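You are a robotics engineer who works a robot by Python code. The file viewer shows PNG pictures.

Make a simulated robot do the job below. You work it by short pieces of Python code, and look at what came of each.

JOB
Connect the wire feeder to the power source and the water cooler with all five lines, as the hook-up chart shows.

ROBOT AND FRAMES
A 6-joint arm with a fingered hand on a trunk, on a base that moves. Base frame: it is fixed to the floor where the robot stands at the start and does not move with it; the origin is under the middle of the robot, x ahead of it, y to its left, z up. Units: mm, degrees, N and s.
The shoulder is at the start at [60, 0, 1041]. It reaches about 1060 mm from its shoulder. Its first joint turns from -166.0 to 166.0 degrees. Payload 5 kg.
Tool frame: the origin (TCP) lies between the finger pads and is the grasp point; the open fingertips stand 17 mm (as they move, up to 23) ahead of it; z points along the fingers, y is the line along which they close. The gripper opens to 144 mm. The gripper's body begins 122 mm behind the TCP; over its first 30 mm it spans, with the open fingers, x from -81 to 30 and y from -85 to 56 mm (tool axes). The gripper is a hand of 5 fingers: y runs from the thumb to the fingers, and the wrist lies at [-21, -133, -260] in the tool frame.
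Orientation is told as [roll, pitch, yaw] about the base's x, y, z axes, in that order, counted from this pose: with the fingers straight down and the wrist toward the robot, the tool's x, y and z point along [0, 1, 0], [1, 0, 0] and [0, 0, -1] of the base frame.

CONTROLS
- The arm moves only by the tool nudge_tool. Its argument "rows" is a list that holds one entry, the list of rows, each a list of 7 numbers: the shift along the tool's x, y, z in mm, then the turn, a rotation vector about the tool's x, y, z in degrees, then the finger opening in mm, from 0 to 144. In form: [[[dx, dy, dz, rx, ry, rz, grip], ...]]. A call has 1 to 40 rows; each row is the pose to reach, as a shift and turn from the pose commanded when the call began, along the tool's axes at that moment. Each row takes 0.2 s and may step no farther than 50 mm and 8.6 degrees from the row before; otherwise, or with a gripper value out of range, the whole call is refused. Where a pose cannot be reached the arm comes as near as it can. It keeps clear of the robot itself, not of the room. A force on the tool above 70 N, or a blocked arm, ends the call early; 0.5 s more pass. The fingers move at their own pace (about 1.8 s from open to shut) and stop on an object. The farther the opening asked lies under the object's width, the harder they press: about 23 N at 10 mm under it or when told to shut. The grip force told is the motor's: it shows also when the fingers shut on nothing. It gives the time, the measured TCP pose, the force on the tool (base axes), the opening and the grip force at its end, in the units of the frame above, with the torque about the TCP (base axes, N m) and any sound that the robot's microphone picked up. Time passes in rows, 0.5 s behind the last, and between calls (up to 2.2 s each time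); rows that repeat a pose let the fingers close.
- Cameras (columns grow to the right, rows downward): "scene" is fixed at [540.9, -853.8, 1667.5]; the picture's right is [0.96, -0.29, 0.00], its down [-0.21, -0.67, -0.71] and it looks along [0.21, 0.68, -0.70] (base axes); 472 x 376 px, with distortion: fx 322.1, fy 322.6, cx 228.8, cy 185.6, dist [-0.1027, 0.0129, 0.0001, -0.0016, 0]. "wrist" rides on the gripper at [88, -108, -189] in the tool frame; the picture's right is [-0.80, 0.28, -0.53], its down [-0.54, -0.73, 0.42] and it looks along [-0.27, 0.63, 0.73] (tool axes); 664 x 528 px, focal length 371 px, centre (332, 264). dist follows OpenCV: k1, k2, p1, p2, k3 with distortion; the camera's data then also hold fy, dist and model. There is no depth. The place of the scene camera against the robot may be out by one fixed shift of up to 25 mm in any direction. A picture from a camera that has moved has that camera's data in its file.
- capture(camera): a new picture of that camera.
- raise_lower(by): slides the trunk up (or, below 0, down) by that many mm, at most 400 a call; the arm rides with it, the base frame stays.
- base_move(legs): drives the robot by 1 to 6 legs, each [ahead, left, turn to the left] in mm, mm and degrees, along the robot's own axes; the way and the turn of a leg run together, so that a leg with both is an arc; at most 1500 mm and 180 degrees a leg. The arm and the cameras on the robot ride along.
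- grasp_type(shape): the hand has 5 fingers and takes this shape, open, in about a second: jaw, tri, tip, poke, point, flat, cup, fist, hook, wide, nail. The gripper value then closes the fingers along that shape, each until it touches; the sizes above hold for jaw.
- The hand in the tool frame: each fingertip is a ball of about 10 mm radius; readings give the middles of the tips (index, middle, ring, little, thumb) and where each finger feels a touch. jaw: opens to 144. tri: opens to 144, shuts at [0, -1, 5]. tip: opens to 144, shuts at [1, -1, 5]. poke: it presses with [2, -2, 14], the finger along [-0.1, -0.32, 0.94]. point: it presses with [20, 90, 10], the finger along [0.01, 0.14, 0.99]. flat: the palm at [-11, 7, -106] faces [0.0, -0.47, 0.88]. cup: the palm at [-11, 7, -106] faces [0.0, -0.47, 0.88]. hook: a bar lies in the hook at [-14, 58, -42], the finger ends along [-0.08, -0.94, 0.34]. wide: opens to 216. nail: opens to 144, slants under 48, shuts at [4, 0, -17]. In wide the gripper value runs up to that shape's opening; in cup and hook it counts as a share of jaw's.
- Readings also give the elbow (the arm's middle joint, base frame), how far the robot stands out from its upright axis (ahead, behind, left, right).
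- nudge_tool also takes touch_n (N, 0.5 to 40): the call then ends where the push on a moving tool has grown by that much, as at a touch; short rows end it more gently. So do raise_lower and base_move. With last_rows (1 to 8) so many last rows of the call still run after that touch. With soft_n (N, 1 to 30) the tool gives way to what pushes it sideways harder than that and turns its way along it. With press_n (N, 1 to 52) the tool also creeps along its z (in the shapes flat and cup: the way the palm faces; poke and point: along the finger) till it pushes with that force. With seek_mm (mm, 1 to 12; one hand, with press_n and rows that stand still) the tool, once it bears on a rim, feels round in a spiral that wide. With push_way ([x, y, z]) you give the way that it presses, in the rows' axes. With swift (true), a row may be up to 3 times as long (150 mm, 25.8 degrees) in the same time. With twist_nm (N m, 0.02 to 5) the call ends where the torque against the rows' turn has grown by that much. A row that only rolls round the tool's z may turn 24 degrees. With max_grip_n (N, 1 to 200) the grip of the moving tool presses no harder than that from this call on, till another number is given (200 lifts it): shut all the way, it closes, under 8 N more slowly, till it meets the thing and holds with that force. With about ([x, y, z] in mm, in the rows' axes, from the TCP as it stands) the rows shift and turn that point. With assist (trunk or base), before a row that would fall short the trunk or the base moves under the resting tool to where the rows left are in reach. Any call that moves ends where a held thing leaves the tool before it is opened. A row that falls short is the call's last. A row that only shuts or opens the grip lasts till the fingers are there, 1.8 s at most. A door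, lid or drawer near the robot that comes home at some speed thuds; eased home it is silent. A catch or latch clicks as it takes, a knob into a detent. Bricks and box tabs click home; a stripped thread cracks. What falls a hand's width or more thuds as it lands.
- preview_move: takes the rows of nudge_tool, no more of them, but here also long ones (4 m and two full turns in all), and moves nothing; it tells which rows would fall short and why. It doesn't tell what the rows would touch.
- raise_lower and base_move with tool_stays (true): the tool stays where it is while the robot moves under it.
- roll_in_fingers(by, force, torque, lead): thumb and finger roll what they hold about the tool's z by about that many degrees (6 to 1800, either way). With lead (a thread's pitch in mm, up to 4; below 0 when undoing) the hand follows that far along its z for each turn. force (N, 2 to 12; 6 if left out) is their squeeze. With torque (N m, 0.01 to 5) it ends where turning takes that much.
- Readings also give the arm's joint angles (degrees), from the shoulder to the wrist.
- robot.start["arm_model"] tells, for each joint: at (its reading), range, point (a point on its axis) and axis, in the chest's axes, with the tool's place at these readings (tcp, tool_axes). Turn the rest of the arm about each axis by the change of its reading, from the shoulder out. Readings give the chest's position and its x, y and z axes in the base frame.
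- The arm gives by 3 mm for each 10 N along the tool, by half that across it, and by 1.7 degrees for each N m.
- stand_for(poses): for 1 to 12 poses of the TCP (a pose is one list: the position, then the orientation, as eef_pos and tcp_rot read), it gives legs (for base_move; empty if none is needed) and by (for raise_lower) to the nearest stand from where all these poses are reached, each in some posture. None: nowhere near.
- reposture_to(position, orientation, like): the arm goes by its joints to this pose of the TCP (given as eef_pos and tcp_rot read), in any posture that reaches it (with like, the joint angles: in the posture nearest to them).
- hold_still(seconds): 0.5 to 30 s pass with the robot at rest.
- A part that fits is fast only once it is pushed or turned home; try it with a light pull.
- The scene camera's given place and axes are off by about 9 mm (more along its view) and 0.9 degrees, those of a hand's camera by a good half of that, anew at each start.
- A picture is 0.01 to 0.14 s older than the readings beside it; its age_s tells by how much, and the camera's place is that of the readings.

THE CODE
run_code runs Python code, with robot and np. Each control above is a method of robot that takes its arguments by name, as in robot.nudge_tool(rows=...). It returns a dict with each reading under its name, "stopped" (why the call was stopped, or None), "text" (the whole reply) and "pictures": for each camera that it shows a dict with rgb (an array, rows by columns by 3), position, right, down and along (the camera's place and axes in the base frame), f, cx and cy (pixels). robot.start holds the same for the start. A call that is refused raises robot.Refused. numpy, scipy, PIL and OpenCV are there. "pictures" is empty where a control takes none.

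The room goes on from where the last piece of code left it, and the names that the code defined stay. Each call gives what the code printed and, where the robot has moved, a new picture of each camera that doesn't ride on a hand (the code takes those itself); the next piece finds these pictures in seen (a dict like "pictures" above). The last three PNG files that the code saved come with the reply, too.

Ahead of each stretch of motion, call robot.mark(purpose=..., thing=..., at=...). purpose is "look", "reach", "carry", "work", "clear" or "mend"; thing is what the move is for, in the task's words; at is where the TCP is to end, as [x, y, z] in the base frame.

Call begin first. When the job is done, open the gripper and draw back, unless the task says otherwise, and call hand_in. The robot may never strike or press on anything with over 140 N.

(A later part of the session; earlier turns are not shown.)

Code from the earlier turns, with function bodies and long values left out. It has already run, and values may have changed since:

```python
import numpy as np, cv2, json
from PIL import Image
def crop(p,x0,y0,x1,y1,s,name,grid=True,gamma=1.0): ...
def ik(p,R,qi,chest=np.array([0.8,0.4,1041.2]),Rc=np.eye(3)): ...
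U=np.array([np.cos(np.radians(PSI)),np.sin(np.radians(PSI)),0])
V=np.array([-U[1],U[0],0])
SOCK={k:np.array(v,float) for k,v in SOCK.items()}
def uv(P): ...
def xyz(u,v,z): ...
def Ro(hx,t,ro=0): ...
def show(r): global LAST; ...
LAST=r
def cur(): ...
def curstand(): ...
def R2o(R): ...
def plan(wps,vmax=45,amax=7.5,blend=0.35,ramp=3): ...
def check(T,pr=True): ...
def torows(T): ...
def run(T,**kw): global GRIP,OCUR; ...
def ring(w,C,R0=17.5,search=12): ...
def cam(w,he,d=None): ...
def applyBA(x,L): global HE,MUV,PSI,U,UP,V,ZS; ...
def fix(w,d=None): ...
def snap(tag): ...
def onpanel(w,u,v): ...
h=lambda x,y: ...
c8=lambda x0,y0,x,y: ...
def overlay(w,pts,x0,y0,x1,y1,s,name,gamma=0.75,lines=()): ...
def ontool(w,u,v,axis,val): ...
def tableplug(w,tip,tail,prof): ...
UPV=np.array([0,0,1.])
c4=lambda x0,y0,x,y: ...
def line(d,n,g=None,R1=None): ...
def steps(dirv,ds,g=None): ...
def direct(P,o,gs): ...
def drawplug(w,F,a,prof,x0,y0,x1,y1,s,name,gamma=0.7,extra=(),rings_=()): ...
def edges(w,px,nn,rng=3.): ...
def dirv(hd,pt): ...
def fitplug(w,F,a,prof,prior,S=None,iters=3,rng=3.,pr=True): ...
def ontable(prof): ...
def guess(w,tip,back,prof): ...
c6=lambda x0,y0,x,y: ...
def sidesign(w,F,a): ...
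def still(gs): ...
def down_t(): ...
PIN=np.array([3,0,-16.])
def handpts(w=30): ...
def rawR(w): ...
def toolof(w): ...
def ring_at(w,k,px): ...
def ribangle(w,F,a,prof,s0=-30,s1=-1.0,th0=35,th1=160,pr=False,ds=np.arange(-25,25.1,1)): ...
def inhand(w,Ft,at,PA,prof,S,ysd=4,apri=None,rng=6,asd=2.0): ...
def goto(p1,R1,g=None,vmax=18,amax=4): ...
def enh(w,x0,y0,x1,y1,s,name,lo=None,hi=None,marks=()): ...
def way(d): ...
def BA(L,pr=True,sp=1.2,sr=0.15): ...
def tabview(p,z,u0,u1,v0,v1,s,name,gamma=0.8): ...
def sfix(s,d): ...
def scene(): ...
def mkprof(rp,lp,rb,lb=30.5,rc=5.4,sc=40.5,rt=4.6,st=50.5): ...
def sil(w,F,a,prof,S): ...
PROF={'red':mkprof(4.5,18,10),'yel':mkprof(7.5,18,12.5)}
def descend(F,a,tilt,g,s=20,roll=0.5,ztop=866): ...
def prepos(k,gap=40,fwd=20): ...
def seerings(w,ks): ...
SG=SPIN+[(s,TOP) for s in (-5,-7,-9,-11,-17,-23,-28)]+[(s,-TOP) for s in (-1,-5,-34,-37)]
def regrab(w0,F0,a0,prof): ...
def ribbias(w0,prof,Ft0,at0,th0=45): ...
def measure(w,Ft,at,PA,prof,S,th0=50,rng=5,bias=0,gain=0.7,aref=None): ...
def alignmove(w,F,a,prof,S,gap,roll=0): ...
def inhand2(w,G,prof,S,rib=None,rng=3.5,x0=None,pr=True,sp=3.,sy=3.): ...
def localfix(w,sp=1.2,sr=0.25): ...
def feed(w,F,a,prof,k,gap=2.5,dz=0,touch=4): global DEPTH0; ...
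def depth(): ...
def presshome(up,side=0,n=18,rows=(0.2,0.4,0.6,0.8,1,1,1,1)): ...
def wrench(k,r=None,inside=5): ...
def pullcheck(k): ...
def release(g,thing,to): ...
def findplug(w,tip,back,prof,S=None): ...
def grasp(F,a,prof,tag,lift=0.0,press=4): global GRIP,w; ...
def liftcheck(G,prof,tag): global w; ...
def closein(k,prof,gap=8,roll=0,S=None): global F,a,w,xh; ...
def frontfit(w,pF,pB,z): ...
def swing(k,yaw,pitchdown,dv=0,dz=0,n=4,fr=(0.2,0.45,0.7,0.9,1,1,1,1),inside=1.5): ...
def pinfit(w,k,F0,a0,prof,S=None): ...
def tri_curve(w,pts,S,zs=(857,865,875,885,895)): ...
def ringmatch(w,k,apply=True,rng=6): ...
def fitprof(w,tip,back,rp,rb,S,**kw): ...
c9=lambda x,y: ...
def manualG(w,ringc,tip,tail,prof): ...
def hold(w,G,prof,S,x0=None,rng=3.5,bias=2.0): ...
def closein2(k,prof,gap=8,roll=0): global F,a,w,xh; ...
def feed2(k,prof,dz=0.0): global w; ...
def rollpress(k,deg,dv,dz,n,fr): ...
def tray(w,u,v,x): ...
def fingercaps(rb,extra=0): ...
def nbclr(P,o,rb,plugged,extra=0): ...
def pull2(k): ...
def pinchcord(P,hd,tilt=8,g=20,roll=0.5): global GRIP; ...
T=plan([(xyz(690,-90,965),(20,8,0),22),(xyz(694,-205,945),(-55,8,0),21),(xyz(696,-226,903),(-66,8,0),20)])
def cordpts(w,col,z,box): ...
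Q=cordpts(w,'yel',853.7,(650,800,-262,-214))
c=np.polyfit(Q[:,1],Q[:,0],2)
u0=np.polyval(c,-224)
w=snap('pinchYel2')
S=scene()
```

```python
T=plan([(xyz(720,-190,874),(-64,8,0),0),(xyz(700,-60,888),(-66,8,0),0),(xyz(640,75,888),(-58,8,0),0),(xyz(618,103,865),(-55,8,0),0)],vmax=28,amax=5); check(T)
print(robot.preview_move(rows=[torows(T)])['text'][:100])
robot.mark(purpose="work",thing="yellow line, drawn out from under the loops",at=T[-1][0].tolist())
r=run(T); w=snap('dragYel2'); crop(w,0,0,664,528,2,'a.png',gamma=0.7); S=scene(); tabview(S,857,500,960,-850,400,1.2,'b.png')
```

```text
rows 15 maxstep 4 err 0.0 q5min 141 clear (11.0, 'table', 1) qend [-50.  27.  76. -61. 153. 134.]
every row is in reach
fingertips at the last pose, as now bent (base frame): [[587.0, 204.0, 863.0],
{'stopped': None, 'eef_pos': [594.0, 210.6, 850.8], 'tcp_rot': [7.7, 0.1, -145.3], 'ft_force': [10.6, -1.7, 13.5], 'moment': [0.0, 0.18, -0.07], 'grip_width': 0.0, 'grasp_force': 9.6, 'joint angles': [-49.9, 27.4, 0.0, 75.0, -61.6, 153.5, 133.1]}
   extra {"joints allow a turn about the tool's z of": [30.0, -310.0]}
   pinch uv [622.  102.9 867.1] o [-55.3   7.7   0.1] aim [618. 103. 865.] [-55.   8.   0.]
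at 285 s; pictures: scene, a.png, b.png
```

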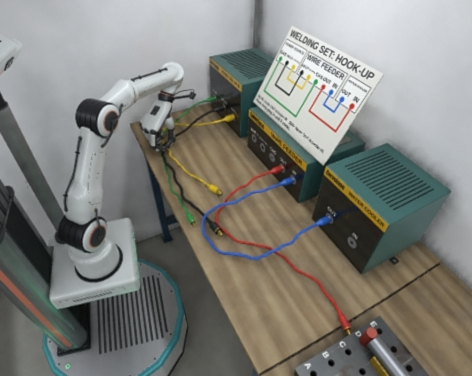

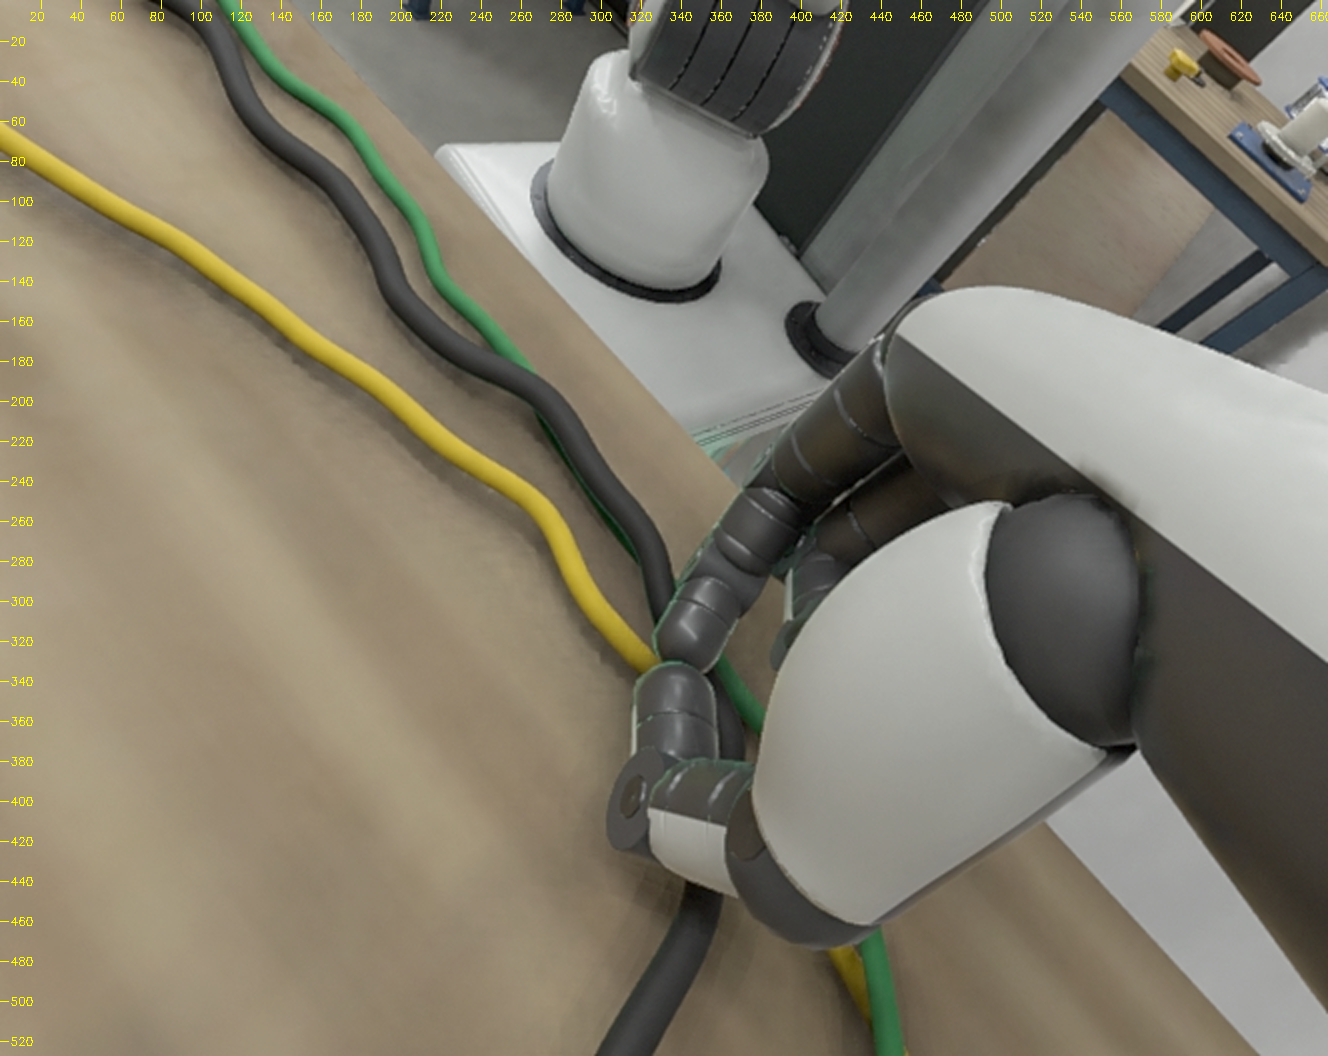

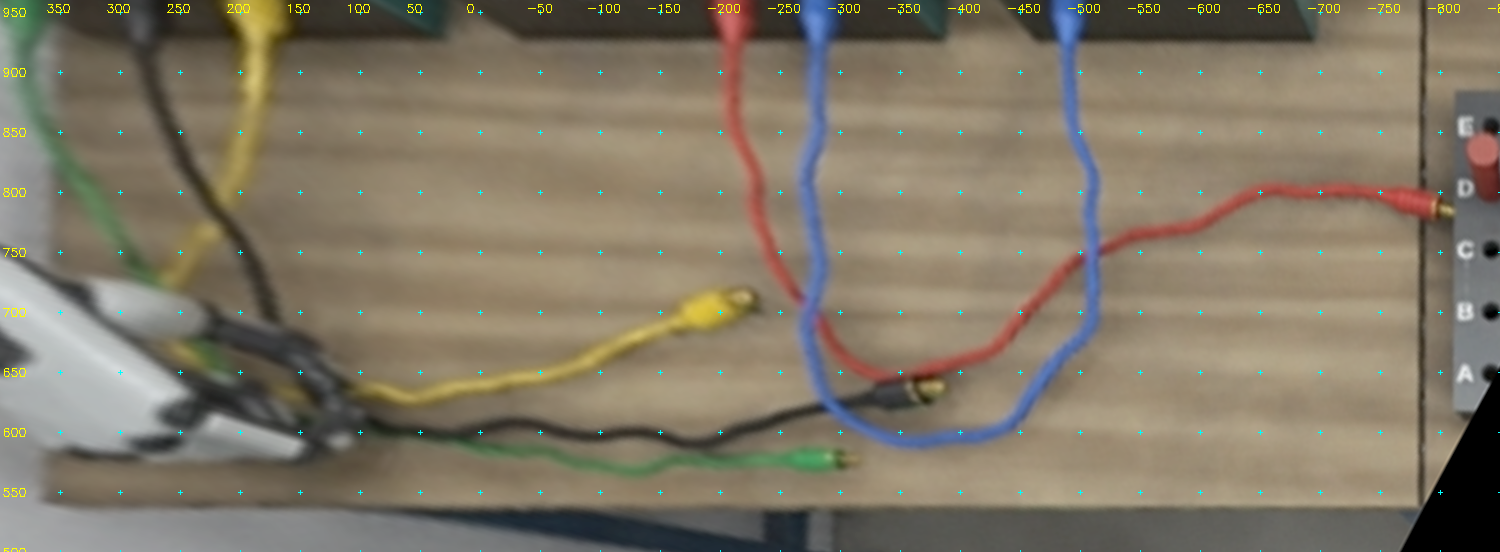

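```python
robot.mark(purpose="clear",thing="yellow line (cord)",at=(cur()[0]+UPV*85).tolist())
r=run(steps(UPV*7+U*3,[0.6],g=0)+steps(UPV*7+U*3,[1],g=0)+steps(UPV*7+U*3,[1],g=52))
w=snap('openYel'); crop(w,0,0,664,528,1,'t.png',gamma=0.7); i1=np.array(Image.open('t.png'))
r=run(steps(UPV,[8,24,46,66,78],g=52)); w=snap('upYel'); crop(w,0,0,664,528,1,'t.png',gamma=0.7); i2=np.array(Image.open('t.png'))
Image.fromarray(np.concatenate([i1,i2],1)).save('a.png'); S=scene(); tabview(S,857,500,960,-850,400,1.2,'b.png')
```

```text
{'stopped': None, 'eef_pos': [593.7, 211.1, 854.3], 'tcp_rot': [7.8, 0.0, -145.3], 'ft_force': [0.0, 0.3, 0.0], 'moment': [0.02, -0.02, 0.02], 'grip_width': 52.7, 'grasp_force': 0.1, 'joint angles': [-49.9, 27.7, 0.0, 74.1, -63.6, 155.8, 131.2]}
   extra {"joints allow a turn about the tool's z of": [30.0, -310.0]}
   pinch uv [621.8 103.4 870.6] o [-55.3   7.8   0. ] aim [625.  102.9 874.1] [-55.3   7.7   0.1]
{'stopped': None, 'eef_pos': [595.0, 210.5, 876.0], 'tcp_rot': [7.7, 0.5, -145.2], 'ft_force': [0.2, 0.4, -0.6], 'moment': [0.05, 0.05, 0.01], 'grip_width': 51.8, 'grasp_force': 0.1, 'joint angles': [-49.9, 26.8, 0.0, 72.2, -70.7, 163.6, 124.1]}
   extra {'out of reach, approached as far as the arm can': 'row 3 (row 3: joint 5 at its end (1 is at the shoulder); short by 25.0 mm and 0.0 degrees)', "joints allow a turn about the tool's z of": [30.0, 0.0]}
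   pinch uv [622.8 102.5 892.3] o [-55.2   7.7   0.5] aim [621.8 103.4 948.6] [-55.3   7.8   0. ]
at 288 s; pictures: scene, t.png, a.png, b.png
```

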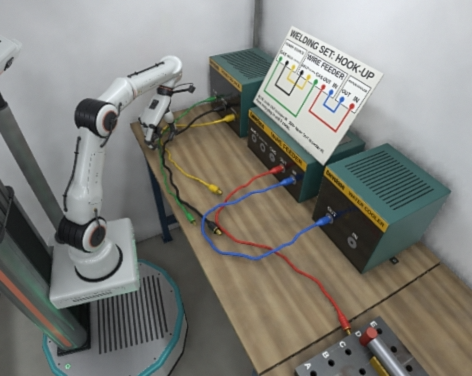

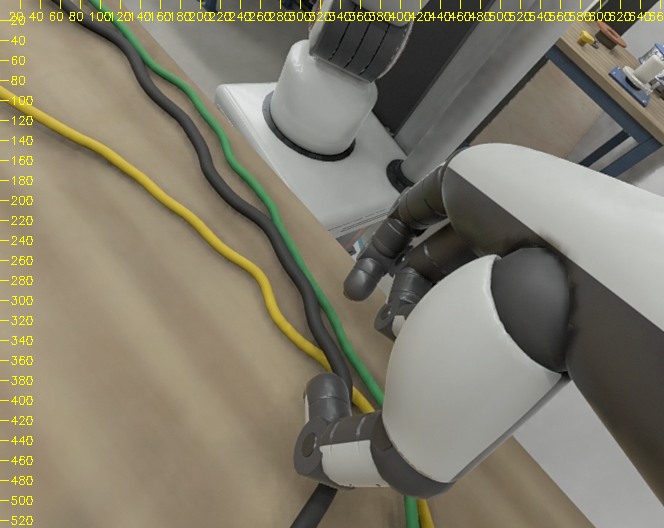

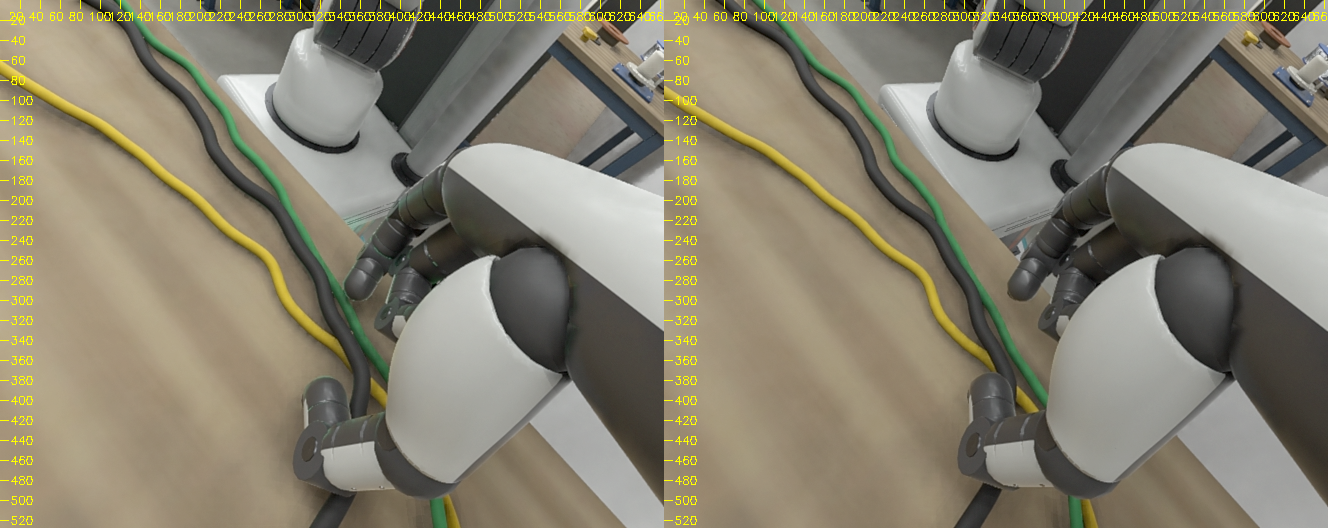

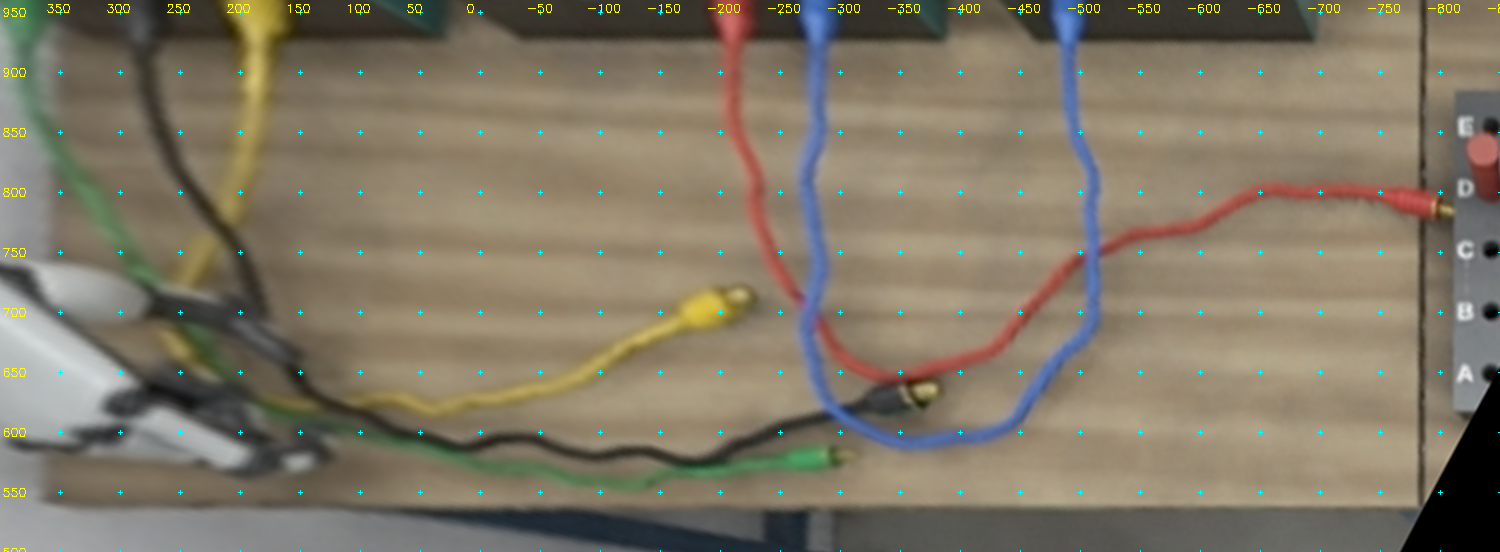

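```python
T=plan([(xyz(640,50,918),(-48,20,2),48),(xyz(690,-120,930),(-55,24,1),42),(xyz(702,-183,908),(-62,24,0.5),39)],vmax=40); check(T)
print(robot.preview_move(rows=[torows(T)])['text'][:200])
st=curstand(); q=np.array(LAST['joint angles']); qs=[]
for t in T: q,e=ik(t[0],t[1],q,**st); qs.append(round(q[5]))
print(qs)
```

```text
rows 10 maxstep 6 err 2.6 q5min 148 clear (44.0, 'table', 1) qend [-26.  19.  85. -83. 148. 123.]
every row is in reach
fingertips at the last pose, as now bent (base frame): [[691.0, -73.0, 904.0], [710.0, -24.0, 949.0], [703.0, 1.0, 950.0], [695.0, 19.0, 951.0], [755.0, -39.0, 906.0]]
[164, 164, 164, 162, 159, 157, 154, 151, 149, 148]
at 288 s; pictures: scene
```

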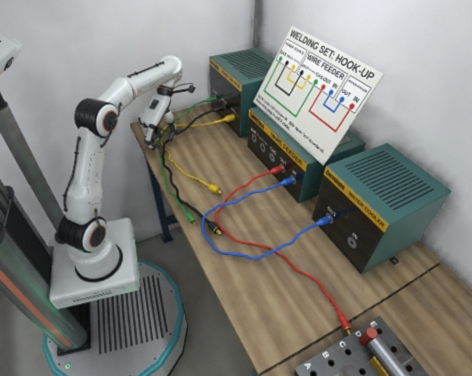

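```python
T=plan([(xyz(645,45,920),(-40,19,6),48),(xyz(690,-120,930),(-54,24,2),42),(xyz(702,-183,908),(-62,24,0.5),39)],vmax=40); check(T)
robot.mark(purpose="reach",thing="yellow line, second plug",at=T[-1][0].tolist())
r=run(T); w=snap('aboveYelR'); prof=PROF['yel']; crop(w,0,0,664,528,2,'a.png',gamma=0.7); crop(w,240,290,410,410,8,'b.png',gamma=0.7)
```

```text
rows 11 maxstep 6 err 0.0 q5min 148 clear (43.0, 'table', 1) qend [-26.  19.  85. -83. 148. 123.]
{'stopped': None, 'eef_pos': [723.7, -61.6, 892.3], 'tcp_rot': [23.9, 0.4, -152.0], 'ft_force': [-0.5, 0.6, 1.0], 'moment': [-0.02, -0.02, 0.0], 'grip_width': 39.0, 'grasp_force': 0.0, 'joint angles': [-25.7, 18.7, 0.0, 85.1, -82.8, 148.5, 123.3]}
   extra {"joints allow a turn about the tool's z of": [40.0, -290.0]}
   pinch uv [ 700.6 -183.5  908.1] o [-62.   23.9   0.4] aim [ 702. -183.  908.] [-62.   24.    0.5]
at 291 s; pictures: scene, a.png, b.png
```

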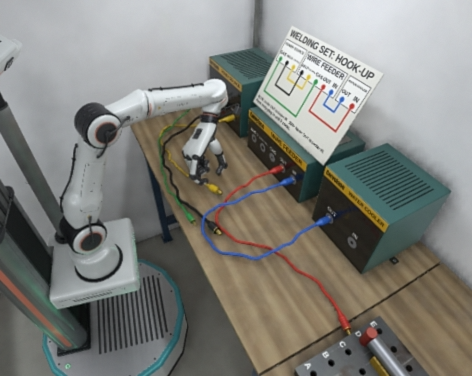

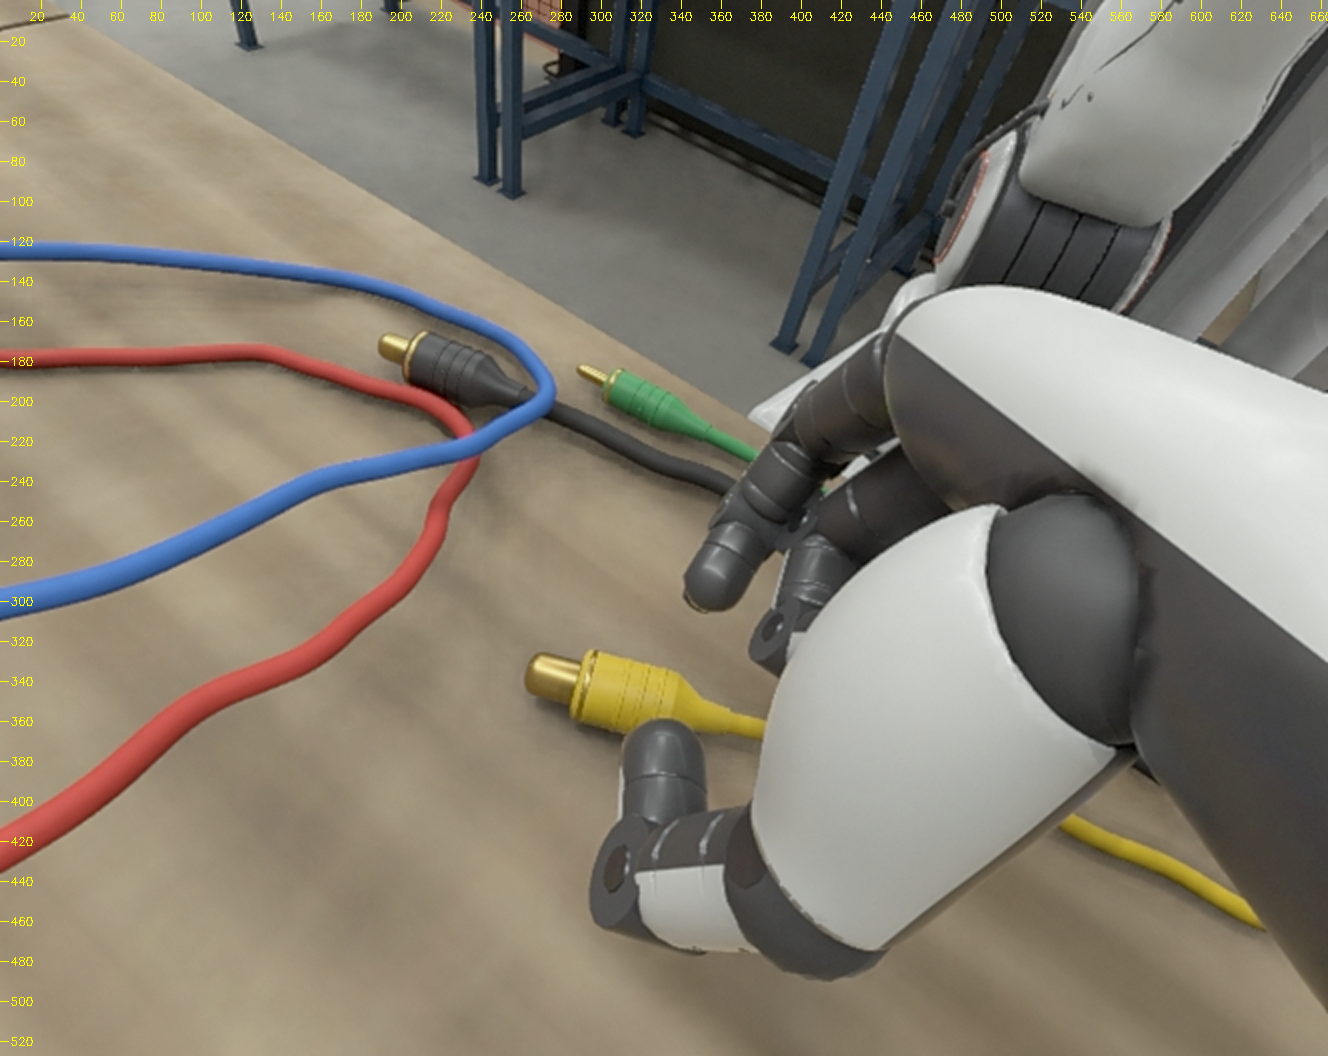

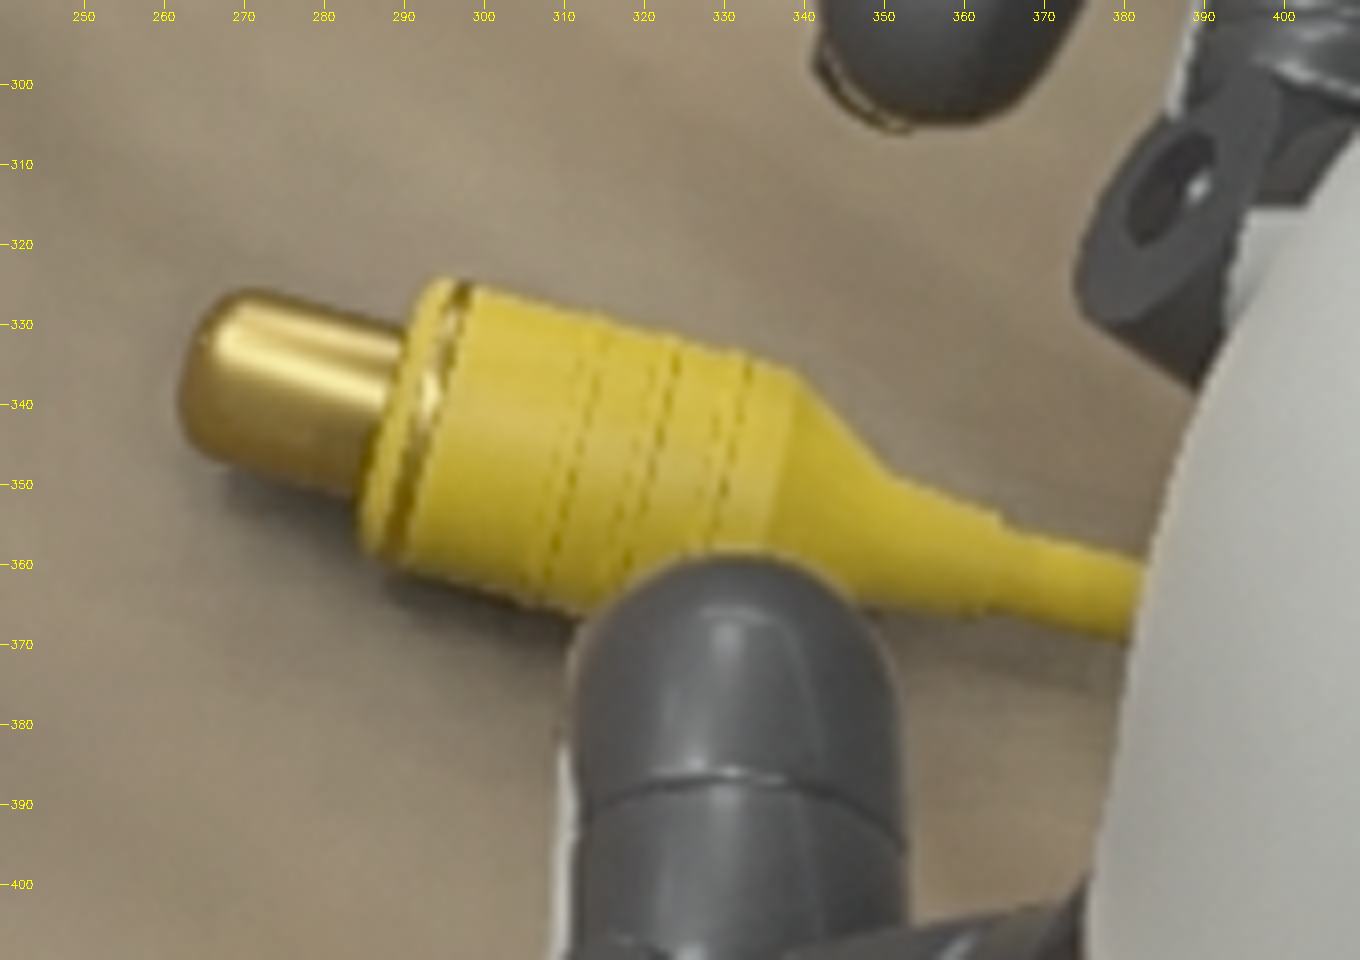

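```python
F,a=findplug(w,c8(240,290,181,372),c8(240,290,1000,563),prof); F0_=F.copy()
assert np.linalg.norm(uv(F)[:2]-[706,-208])<15
r=descend(F,a,24,38,s=20,roll=0.5,ztop=867); print(r.get('touch'))
r=run(steps(UPV,[1.3],g=34)+steps(UPV,[1.3,1.3],g=0),max_grip_n=10); print(r['fingertips'])
w=snap('gripYelR'); crop(w,265,280,405,380,9,'a.png',gamma=0.6)
```

```text
fit front [ 706.5 -213.7  862. ] head -56.7 pitch -0.0 n 25 med res px 0.26
rows 5 maxstep 5 err 0.0 q5min 133 clear (14.0, 'table', 9) qend [-26.  17.  93. -73. 133. 133.]
{'stopped': None, 'eef_pos': [722.9, -72.8, 851.8], 'tcp_rot': [24.4, 0.3, -146.6], 'ft_force': [0.2, 0.5, 0.8], 'moment': [0.02, 0.01, 0.02], 'grip_width': 38.2, 'grasp_force': 0.1, 'joint angles': [-26.0, 17.3, 0.0, 93.0, -73.6, 132.8, 133.1]}
   extra {"joints allow a turn about the tool's z of": [40.0, -160.0]}
   pinch uv [ 697.5 -194.4  867.6] o [-56.6  24.4   0.3] aim [ 698.6 -194.8  867. ] [-56.7  24.    0.5]
{'stopped': "stopped in row 6: the force on the tool changed by as much as was asked; the commanded pose now lies on the row's line, as far along as the tool got", 'eef_pos': [725.1, -71.7, 845.5], 'tcp_rot': [24.2, 0.2, -146.6], 'ft_force': [-0.1, 0.7, 0.3], 'moment': [0.0, 0.0, -0.03], 'grip_width': 38.2, 'grasp_force': 0.0, 'joint angles': [-26.0, 17.7, 0.0, 93.2, -72.8, 131.9, 133.9]}
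   extra {"joints allow a turn about the tool's z of": [40.0, -160.0], 'stopped in row 6': "the force on the tool changed by as much as was asked; the commanded pose now lies on the row's line, as far along as the tool got"}
   pinch uv [ 699.9 -193.7  861.3] o [-56.6  24.2   0.2] aim [ 697.5 -194.4  855. ] [-56.6  24.4   0.3]
None
{'stopped': None, 'eef_pos': [725.3, -71.5, 847.0], 'tcp_rot': [24.2, 0.5, -146.6], 'ft_force': [-0.9, -0.5, -0.5], 'moment': [0.02, -0.03, -0.03], 'grip_width': 18.4, 'grasp_force': 9.7, 'joint angles': [-26.1, 17.6, 0.0, 93.2, -73.0, 132.0, 133.8]}
   extra {'mean force': [-0.27, -0.2, -0.03], 'touch': [[3.7, 11.4, -15.3], None, None, None, [2.8, -13.7, -18.4]], "joints allow a turn about the tool's z of": [40.0, -160.0]}
   pinch uv [ 700.  -193.6  862.8] o [-56.6  24.2   0.5] aim [ 699.9 -193.7  862.6] [-56.6  24.2   0.2]
[[4.2, 17.1, -16.4], [-11.4, -5.2, -78.1], [-34.5, -10.0, -88.0], [-51.9, -9.7, -95.6], [3.1, -22.7, -18.2]]
at 296 s; pictures: scene, a.png
```

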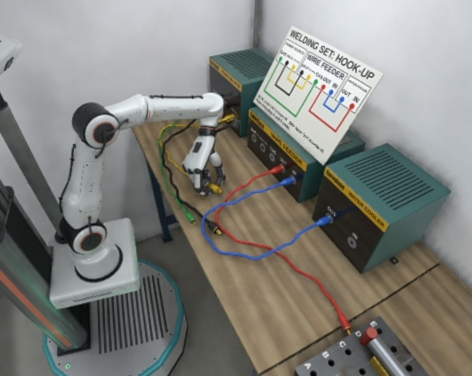

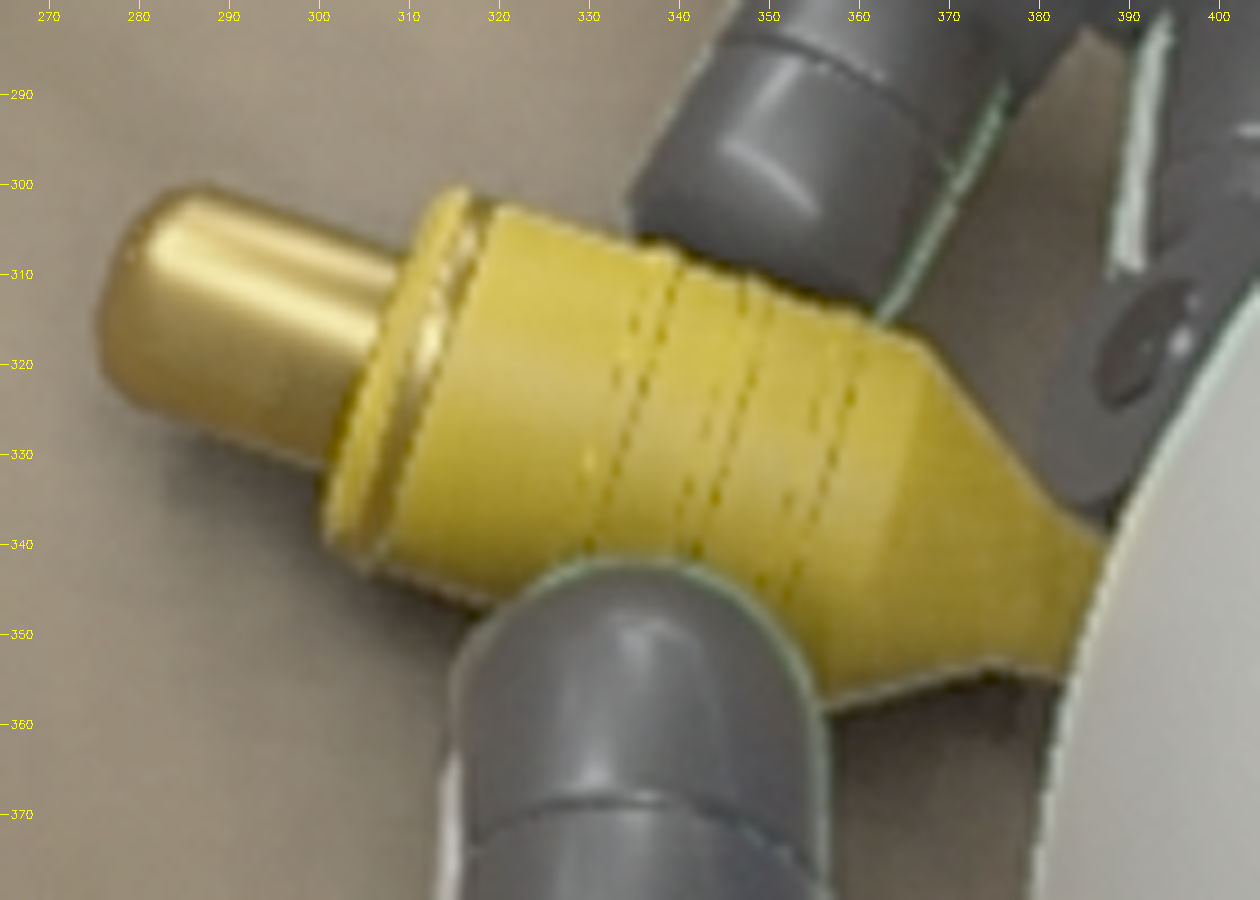

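```python
G=manualG(w,c9(425,385),c9(100,290),c9(1088,610),prof); WG=w
k='fCTRL'; oo=(9,25,10)
robot.mark(purpose="carry",thing="yellow line plug to feeder CONTROL",at=(prepos(k)-Ro(*oo)@PIN).tolist())
liftcheck(G,prof,'YelR')
assert LAST['grip_width']>14
T=plan([(xyz(745,-190,925),(-42,24,3),0),(xyz(815,-155,935),(-8,25,8),0),(prepos(k),oo,0)],vmax=32,amax=6.5); check(T)
r=run(T); w=snap('pre'+k); seerings(w,['fCTRL','fGAS','fWELD'])
if w['rings']: localfix(w)
F,a,xh=hold(w,G,prof,SG); print('tip rel',uv(F+18.3*a-SOCK[k]))
drawplug(w,F,a,prof,150,170,420,430,4,'b.png',rings_=[SOCK[k]])
```

```text
fit front [ 708.5 -213.3  862. ] head -55.6 pitch 0.0 n 18 med res px 0.38
tool F [22.3 -2.  -6.6] PA [  2.7  -1.6 -15.4] [0.911, -0.017, 0.411] pinch at s -21.5
[0.14, 0.15, 0.17, 0.2, 0.23, 0.28, 0.36, 0.44, 0.49, 0.48, 0.42, 0.34, 0.32, 0.26, 0.19, 0.18, 0.18]
rib (0.0, np.float64(0.5))
{'stopped': None, 'eef_pos': [724.8, -72.4, 864.2], 'tcp_rot': [24.2, 0.5, -146.5], 'ft_force': [-0.4, 0.3, -0.1], 'moment': [-0.04, 0.01, 0.03], 'grip_width': 17.2, 'grasp_force': 23.0, 'joint angles': [-26.1, 16.7, 0.0, 91.8, -75.6, 135.6, 130.4]}
   extra {'touch': [[4.1, 10.4, -16.8], None, None, None, [2.5, -12.8, -18.1]], "joints allow a turn about the tool's z of": [50.0, -150.0]}
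   pinch uv [ 699.4 -194.4  880. ] o [-56.5  24.2   0.5] aim [ 700.  -193.6  879.8] [-56.6  24.2   0.5]
in hand: axial,lat,out,yaw,pitch [-0.5  0.3  0.4  0.6 -1.1] | head -56.2 pitch -1.1 res 0.34
rows 13 maxstep 6 err 0.0 q5min 81 clear (33.0, 'table', 9) qend [-26.   8.  95. -59.  81. 105.]
{'stopped': None, 'eef_pos': [866.8, 15.7, 907.4], 'tcp_rot': [25.2, 9.9, -81.2], 'ft_force': [1.0, -0.2, -0.5], 'moment': [0.03, -0.04, -0.01], 'grip_width': 17.1, 'grasp_force': 23.0, 'joint angles': [-26.0, 8.0, 0.0, 94.8, -59.1, 81.2, 105.1]}
   extra {'touch': [[4.7, 10.3, -16.5], None, None, None, [3.1, -13.1, -17.0]], "joints allow a turn about the tool's z of": [130.0, -80.0]}
   pinch uv [ 852.1 -138.5  922.9] o [ 8.8 25.2  9.9] aim [ 852.1 -140.5  922.3] [ 9. 25. 10.]
  fCTRL [216.8 289.4] [ 930.1 -142.   919. ] R 17.40 rms 0.09 n 72
  fGAS [259.7 204.2] [ 930.1 -208.6  918.7] R 17.57 rms 0.15 n 72
  fWELD [159.2 404.1] [930.1 -75.8 919.1] R 17.38 rms 0.07 n 72
picture pose fix [0.89, -0.58, 0.36, 0.26, -0.01, 0.15] cost 11.9
rib 3.0 0.38
in hand: axial,lat,out,yaw,pitch [-0.4  0.1  0.3  0.7  0.6] | head 8.9 pitch 1.8 res 0.16
tip rel [-37.2   0.8   0.8]
at 300 s; pictures: scene, a.png, b.png
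```

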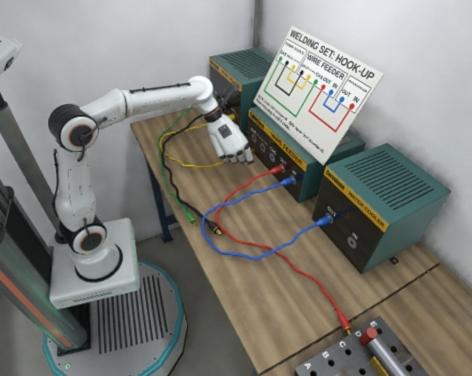

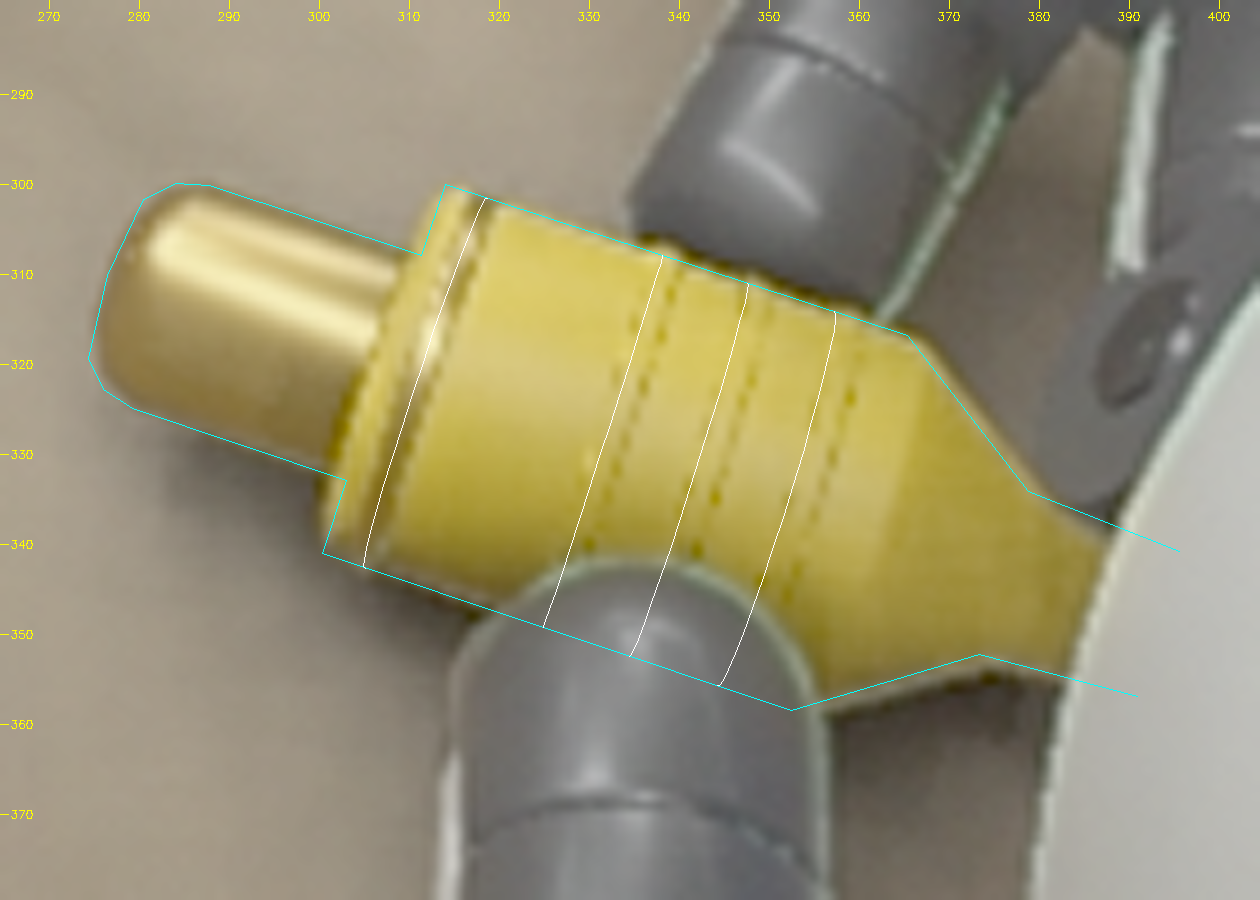

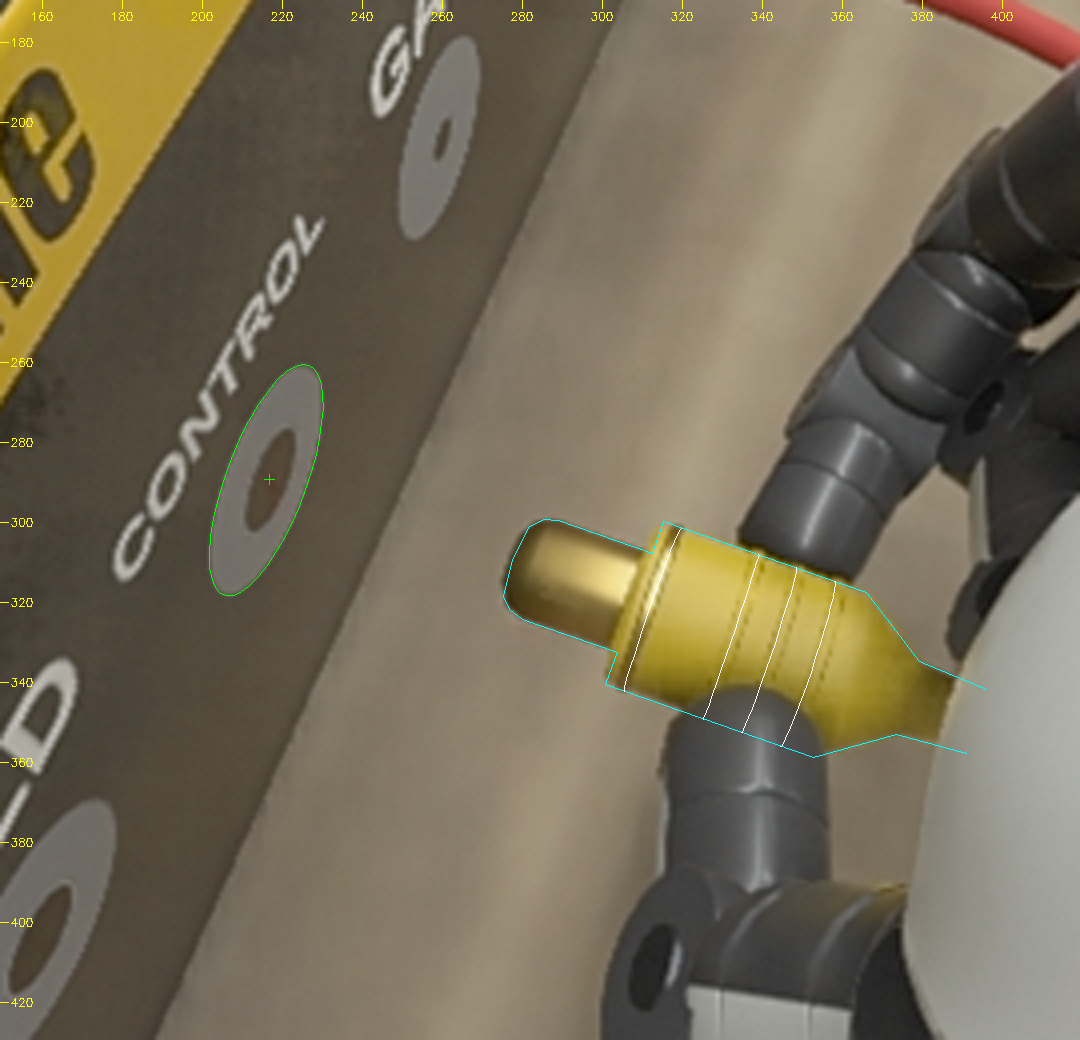

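```python
closein2(k,prof)
```

```text
tip now rel socket (u,v,z) [-37.2   0.8   0.8] turn 2.1
rows 3 maxstep 3 err 0.0 q5min 82 clear (41.0, 'feeder', 1) qend [-25.  13.  88. -58.  83. 100.]
final clearance (13.0, 'feeder', 1)
{'stopped': None, 'eef_pos': [896.1, 17.7, 906.9], 'tcp_rot': [23.2, 10.1, -80.5], 'ft_force': [0.8, -0.2, 0.0], 'moment': [-0.01, 0.02, -0.01], 'grip_width': 17.1, 'grasp_force': 23.0, 'joint angles': [-24.4, 13.2, 0.0, 87.6, -58.1, 83.2, 99.8]}
   extra {'touch': [[3.6, 11.8, -15.8], None, None, None, [3.8, -13.2, -17.7]], "joints allow a turn about the tool's z of": [130.0, -70.0]}
   pinch uv [ 881.8 -141.8  922.5] o [ 9.5 23.2 10.1] aim [ 881.3 -140.1  923.3] [ 9.6 23.4  9.9]
ring match score 0.069 shift u 1.75 v -1.75
rib 3.0 0.37
in hand: axial,lat,out,yaw,pitch [0.  0.1 0.3 0.7 0.5] | head 9.9 pitch -0.4 res 0.17
tip rel socket [-7.5 -1.6 -2.1]
at 302 s; pictures: scene, b.png
```

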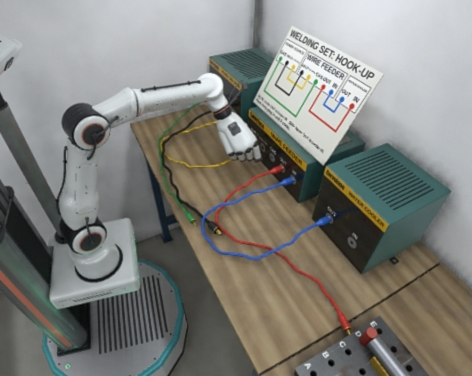

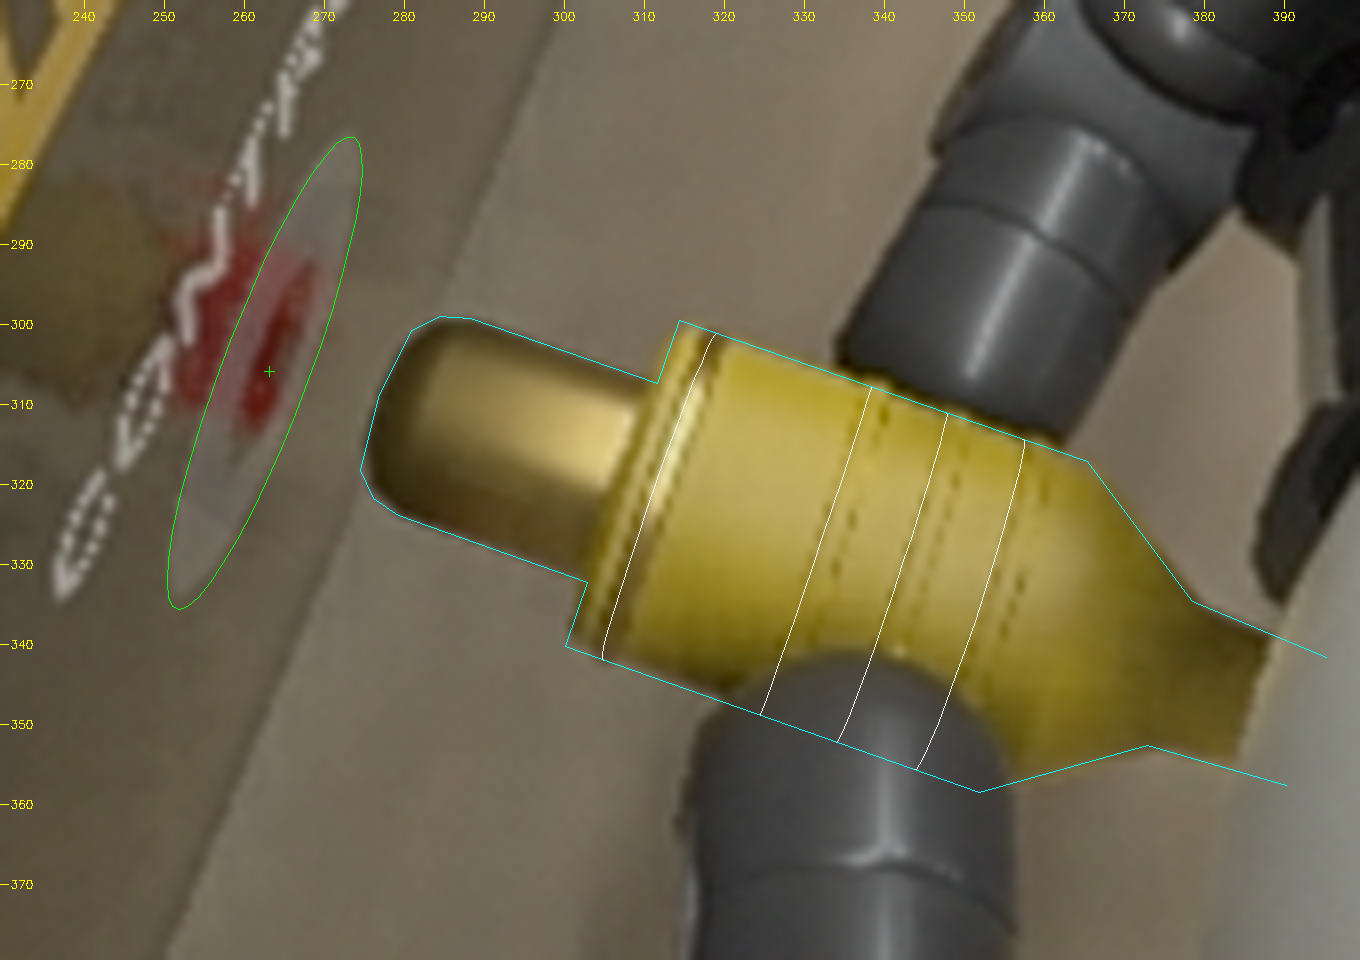

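```python
robot.mark(purpose="work",thing="yellow line plug into feeder CONTROL",at=(cur()[0]+U*26).tolist())
r=feed2(k,prof)
```

```text
reading - picture [-0.9  1.9  1.4]
tip now rel socket (u,v,z) [-7.5 -1.6 -1.4] turn 0.4
{'stopped': "stopped in row 9: the force on the tool changed by as much as was asked; the commanded pose now lies on the row's line, as far along as the tool got", 'eef_pos': [911.1, 21.6, 910.5], 'tcp_rot': [23.3, 10.0, -80.5], 'ft_force': [2.7, 0.7, -0.3], 'moment': [0.01, 0.05, -0.04], 'grip_width': 17.1, 'grasp_force': 23.4, 'joint angles': [-24.3, 15.6, 0.0, 84.4, -58.3, 83.8, 98.9]}
   extra {'touch': [[4.0, 11.0, -16.5], None, None, None, [3.4, -12.7, -16.6]], "joints allow a turn about the tool's z of": [130.0, -70.0], 'stopped in row 9': "the force on the tool changed by as much as was asked; the commanded pose now lies on the row's line, as far along as the tool got"}
   pinch uv [ 897.3 -140.6  926.1] o [ 9.5 23.3 10. ] aim [ 907.9 -140.3  923.7] [ 9.7 23.6 10.1]
depth 7.9
F uvz [ 2.8  0.2 -0.3] M about hole uvz (N mm) [ 20.   4. -55.]
at 304 s; pictures: scene, a.png
```

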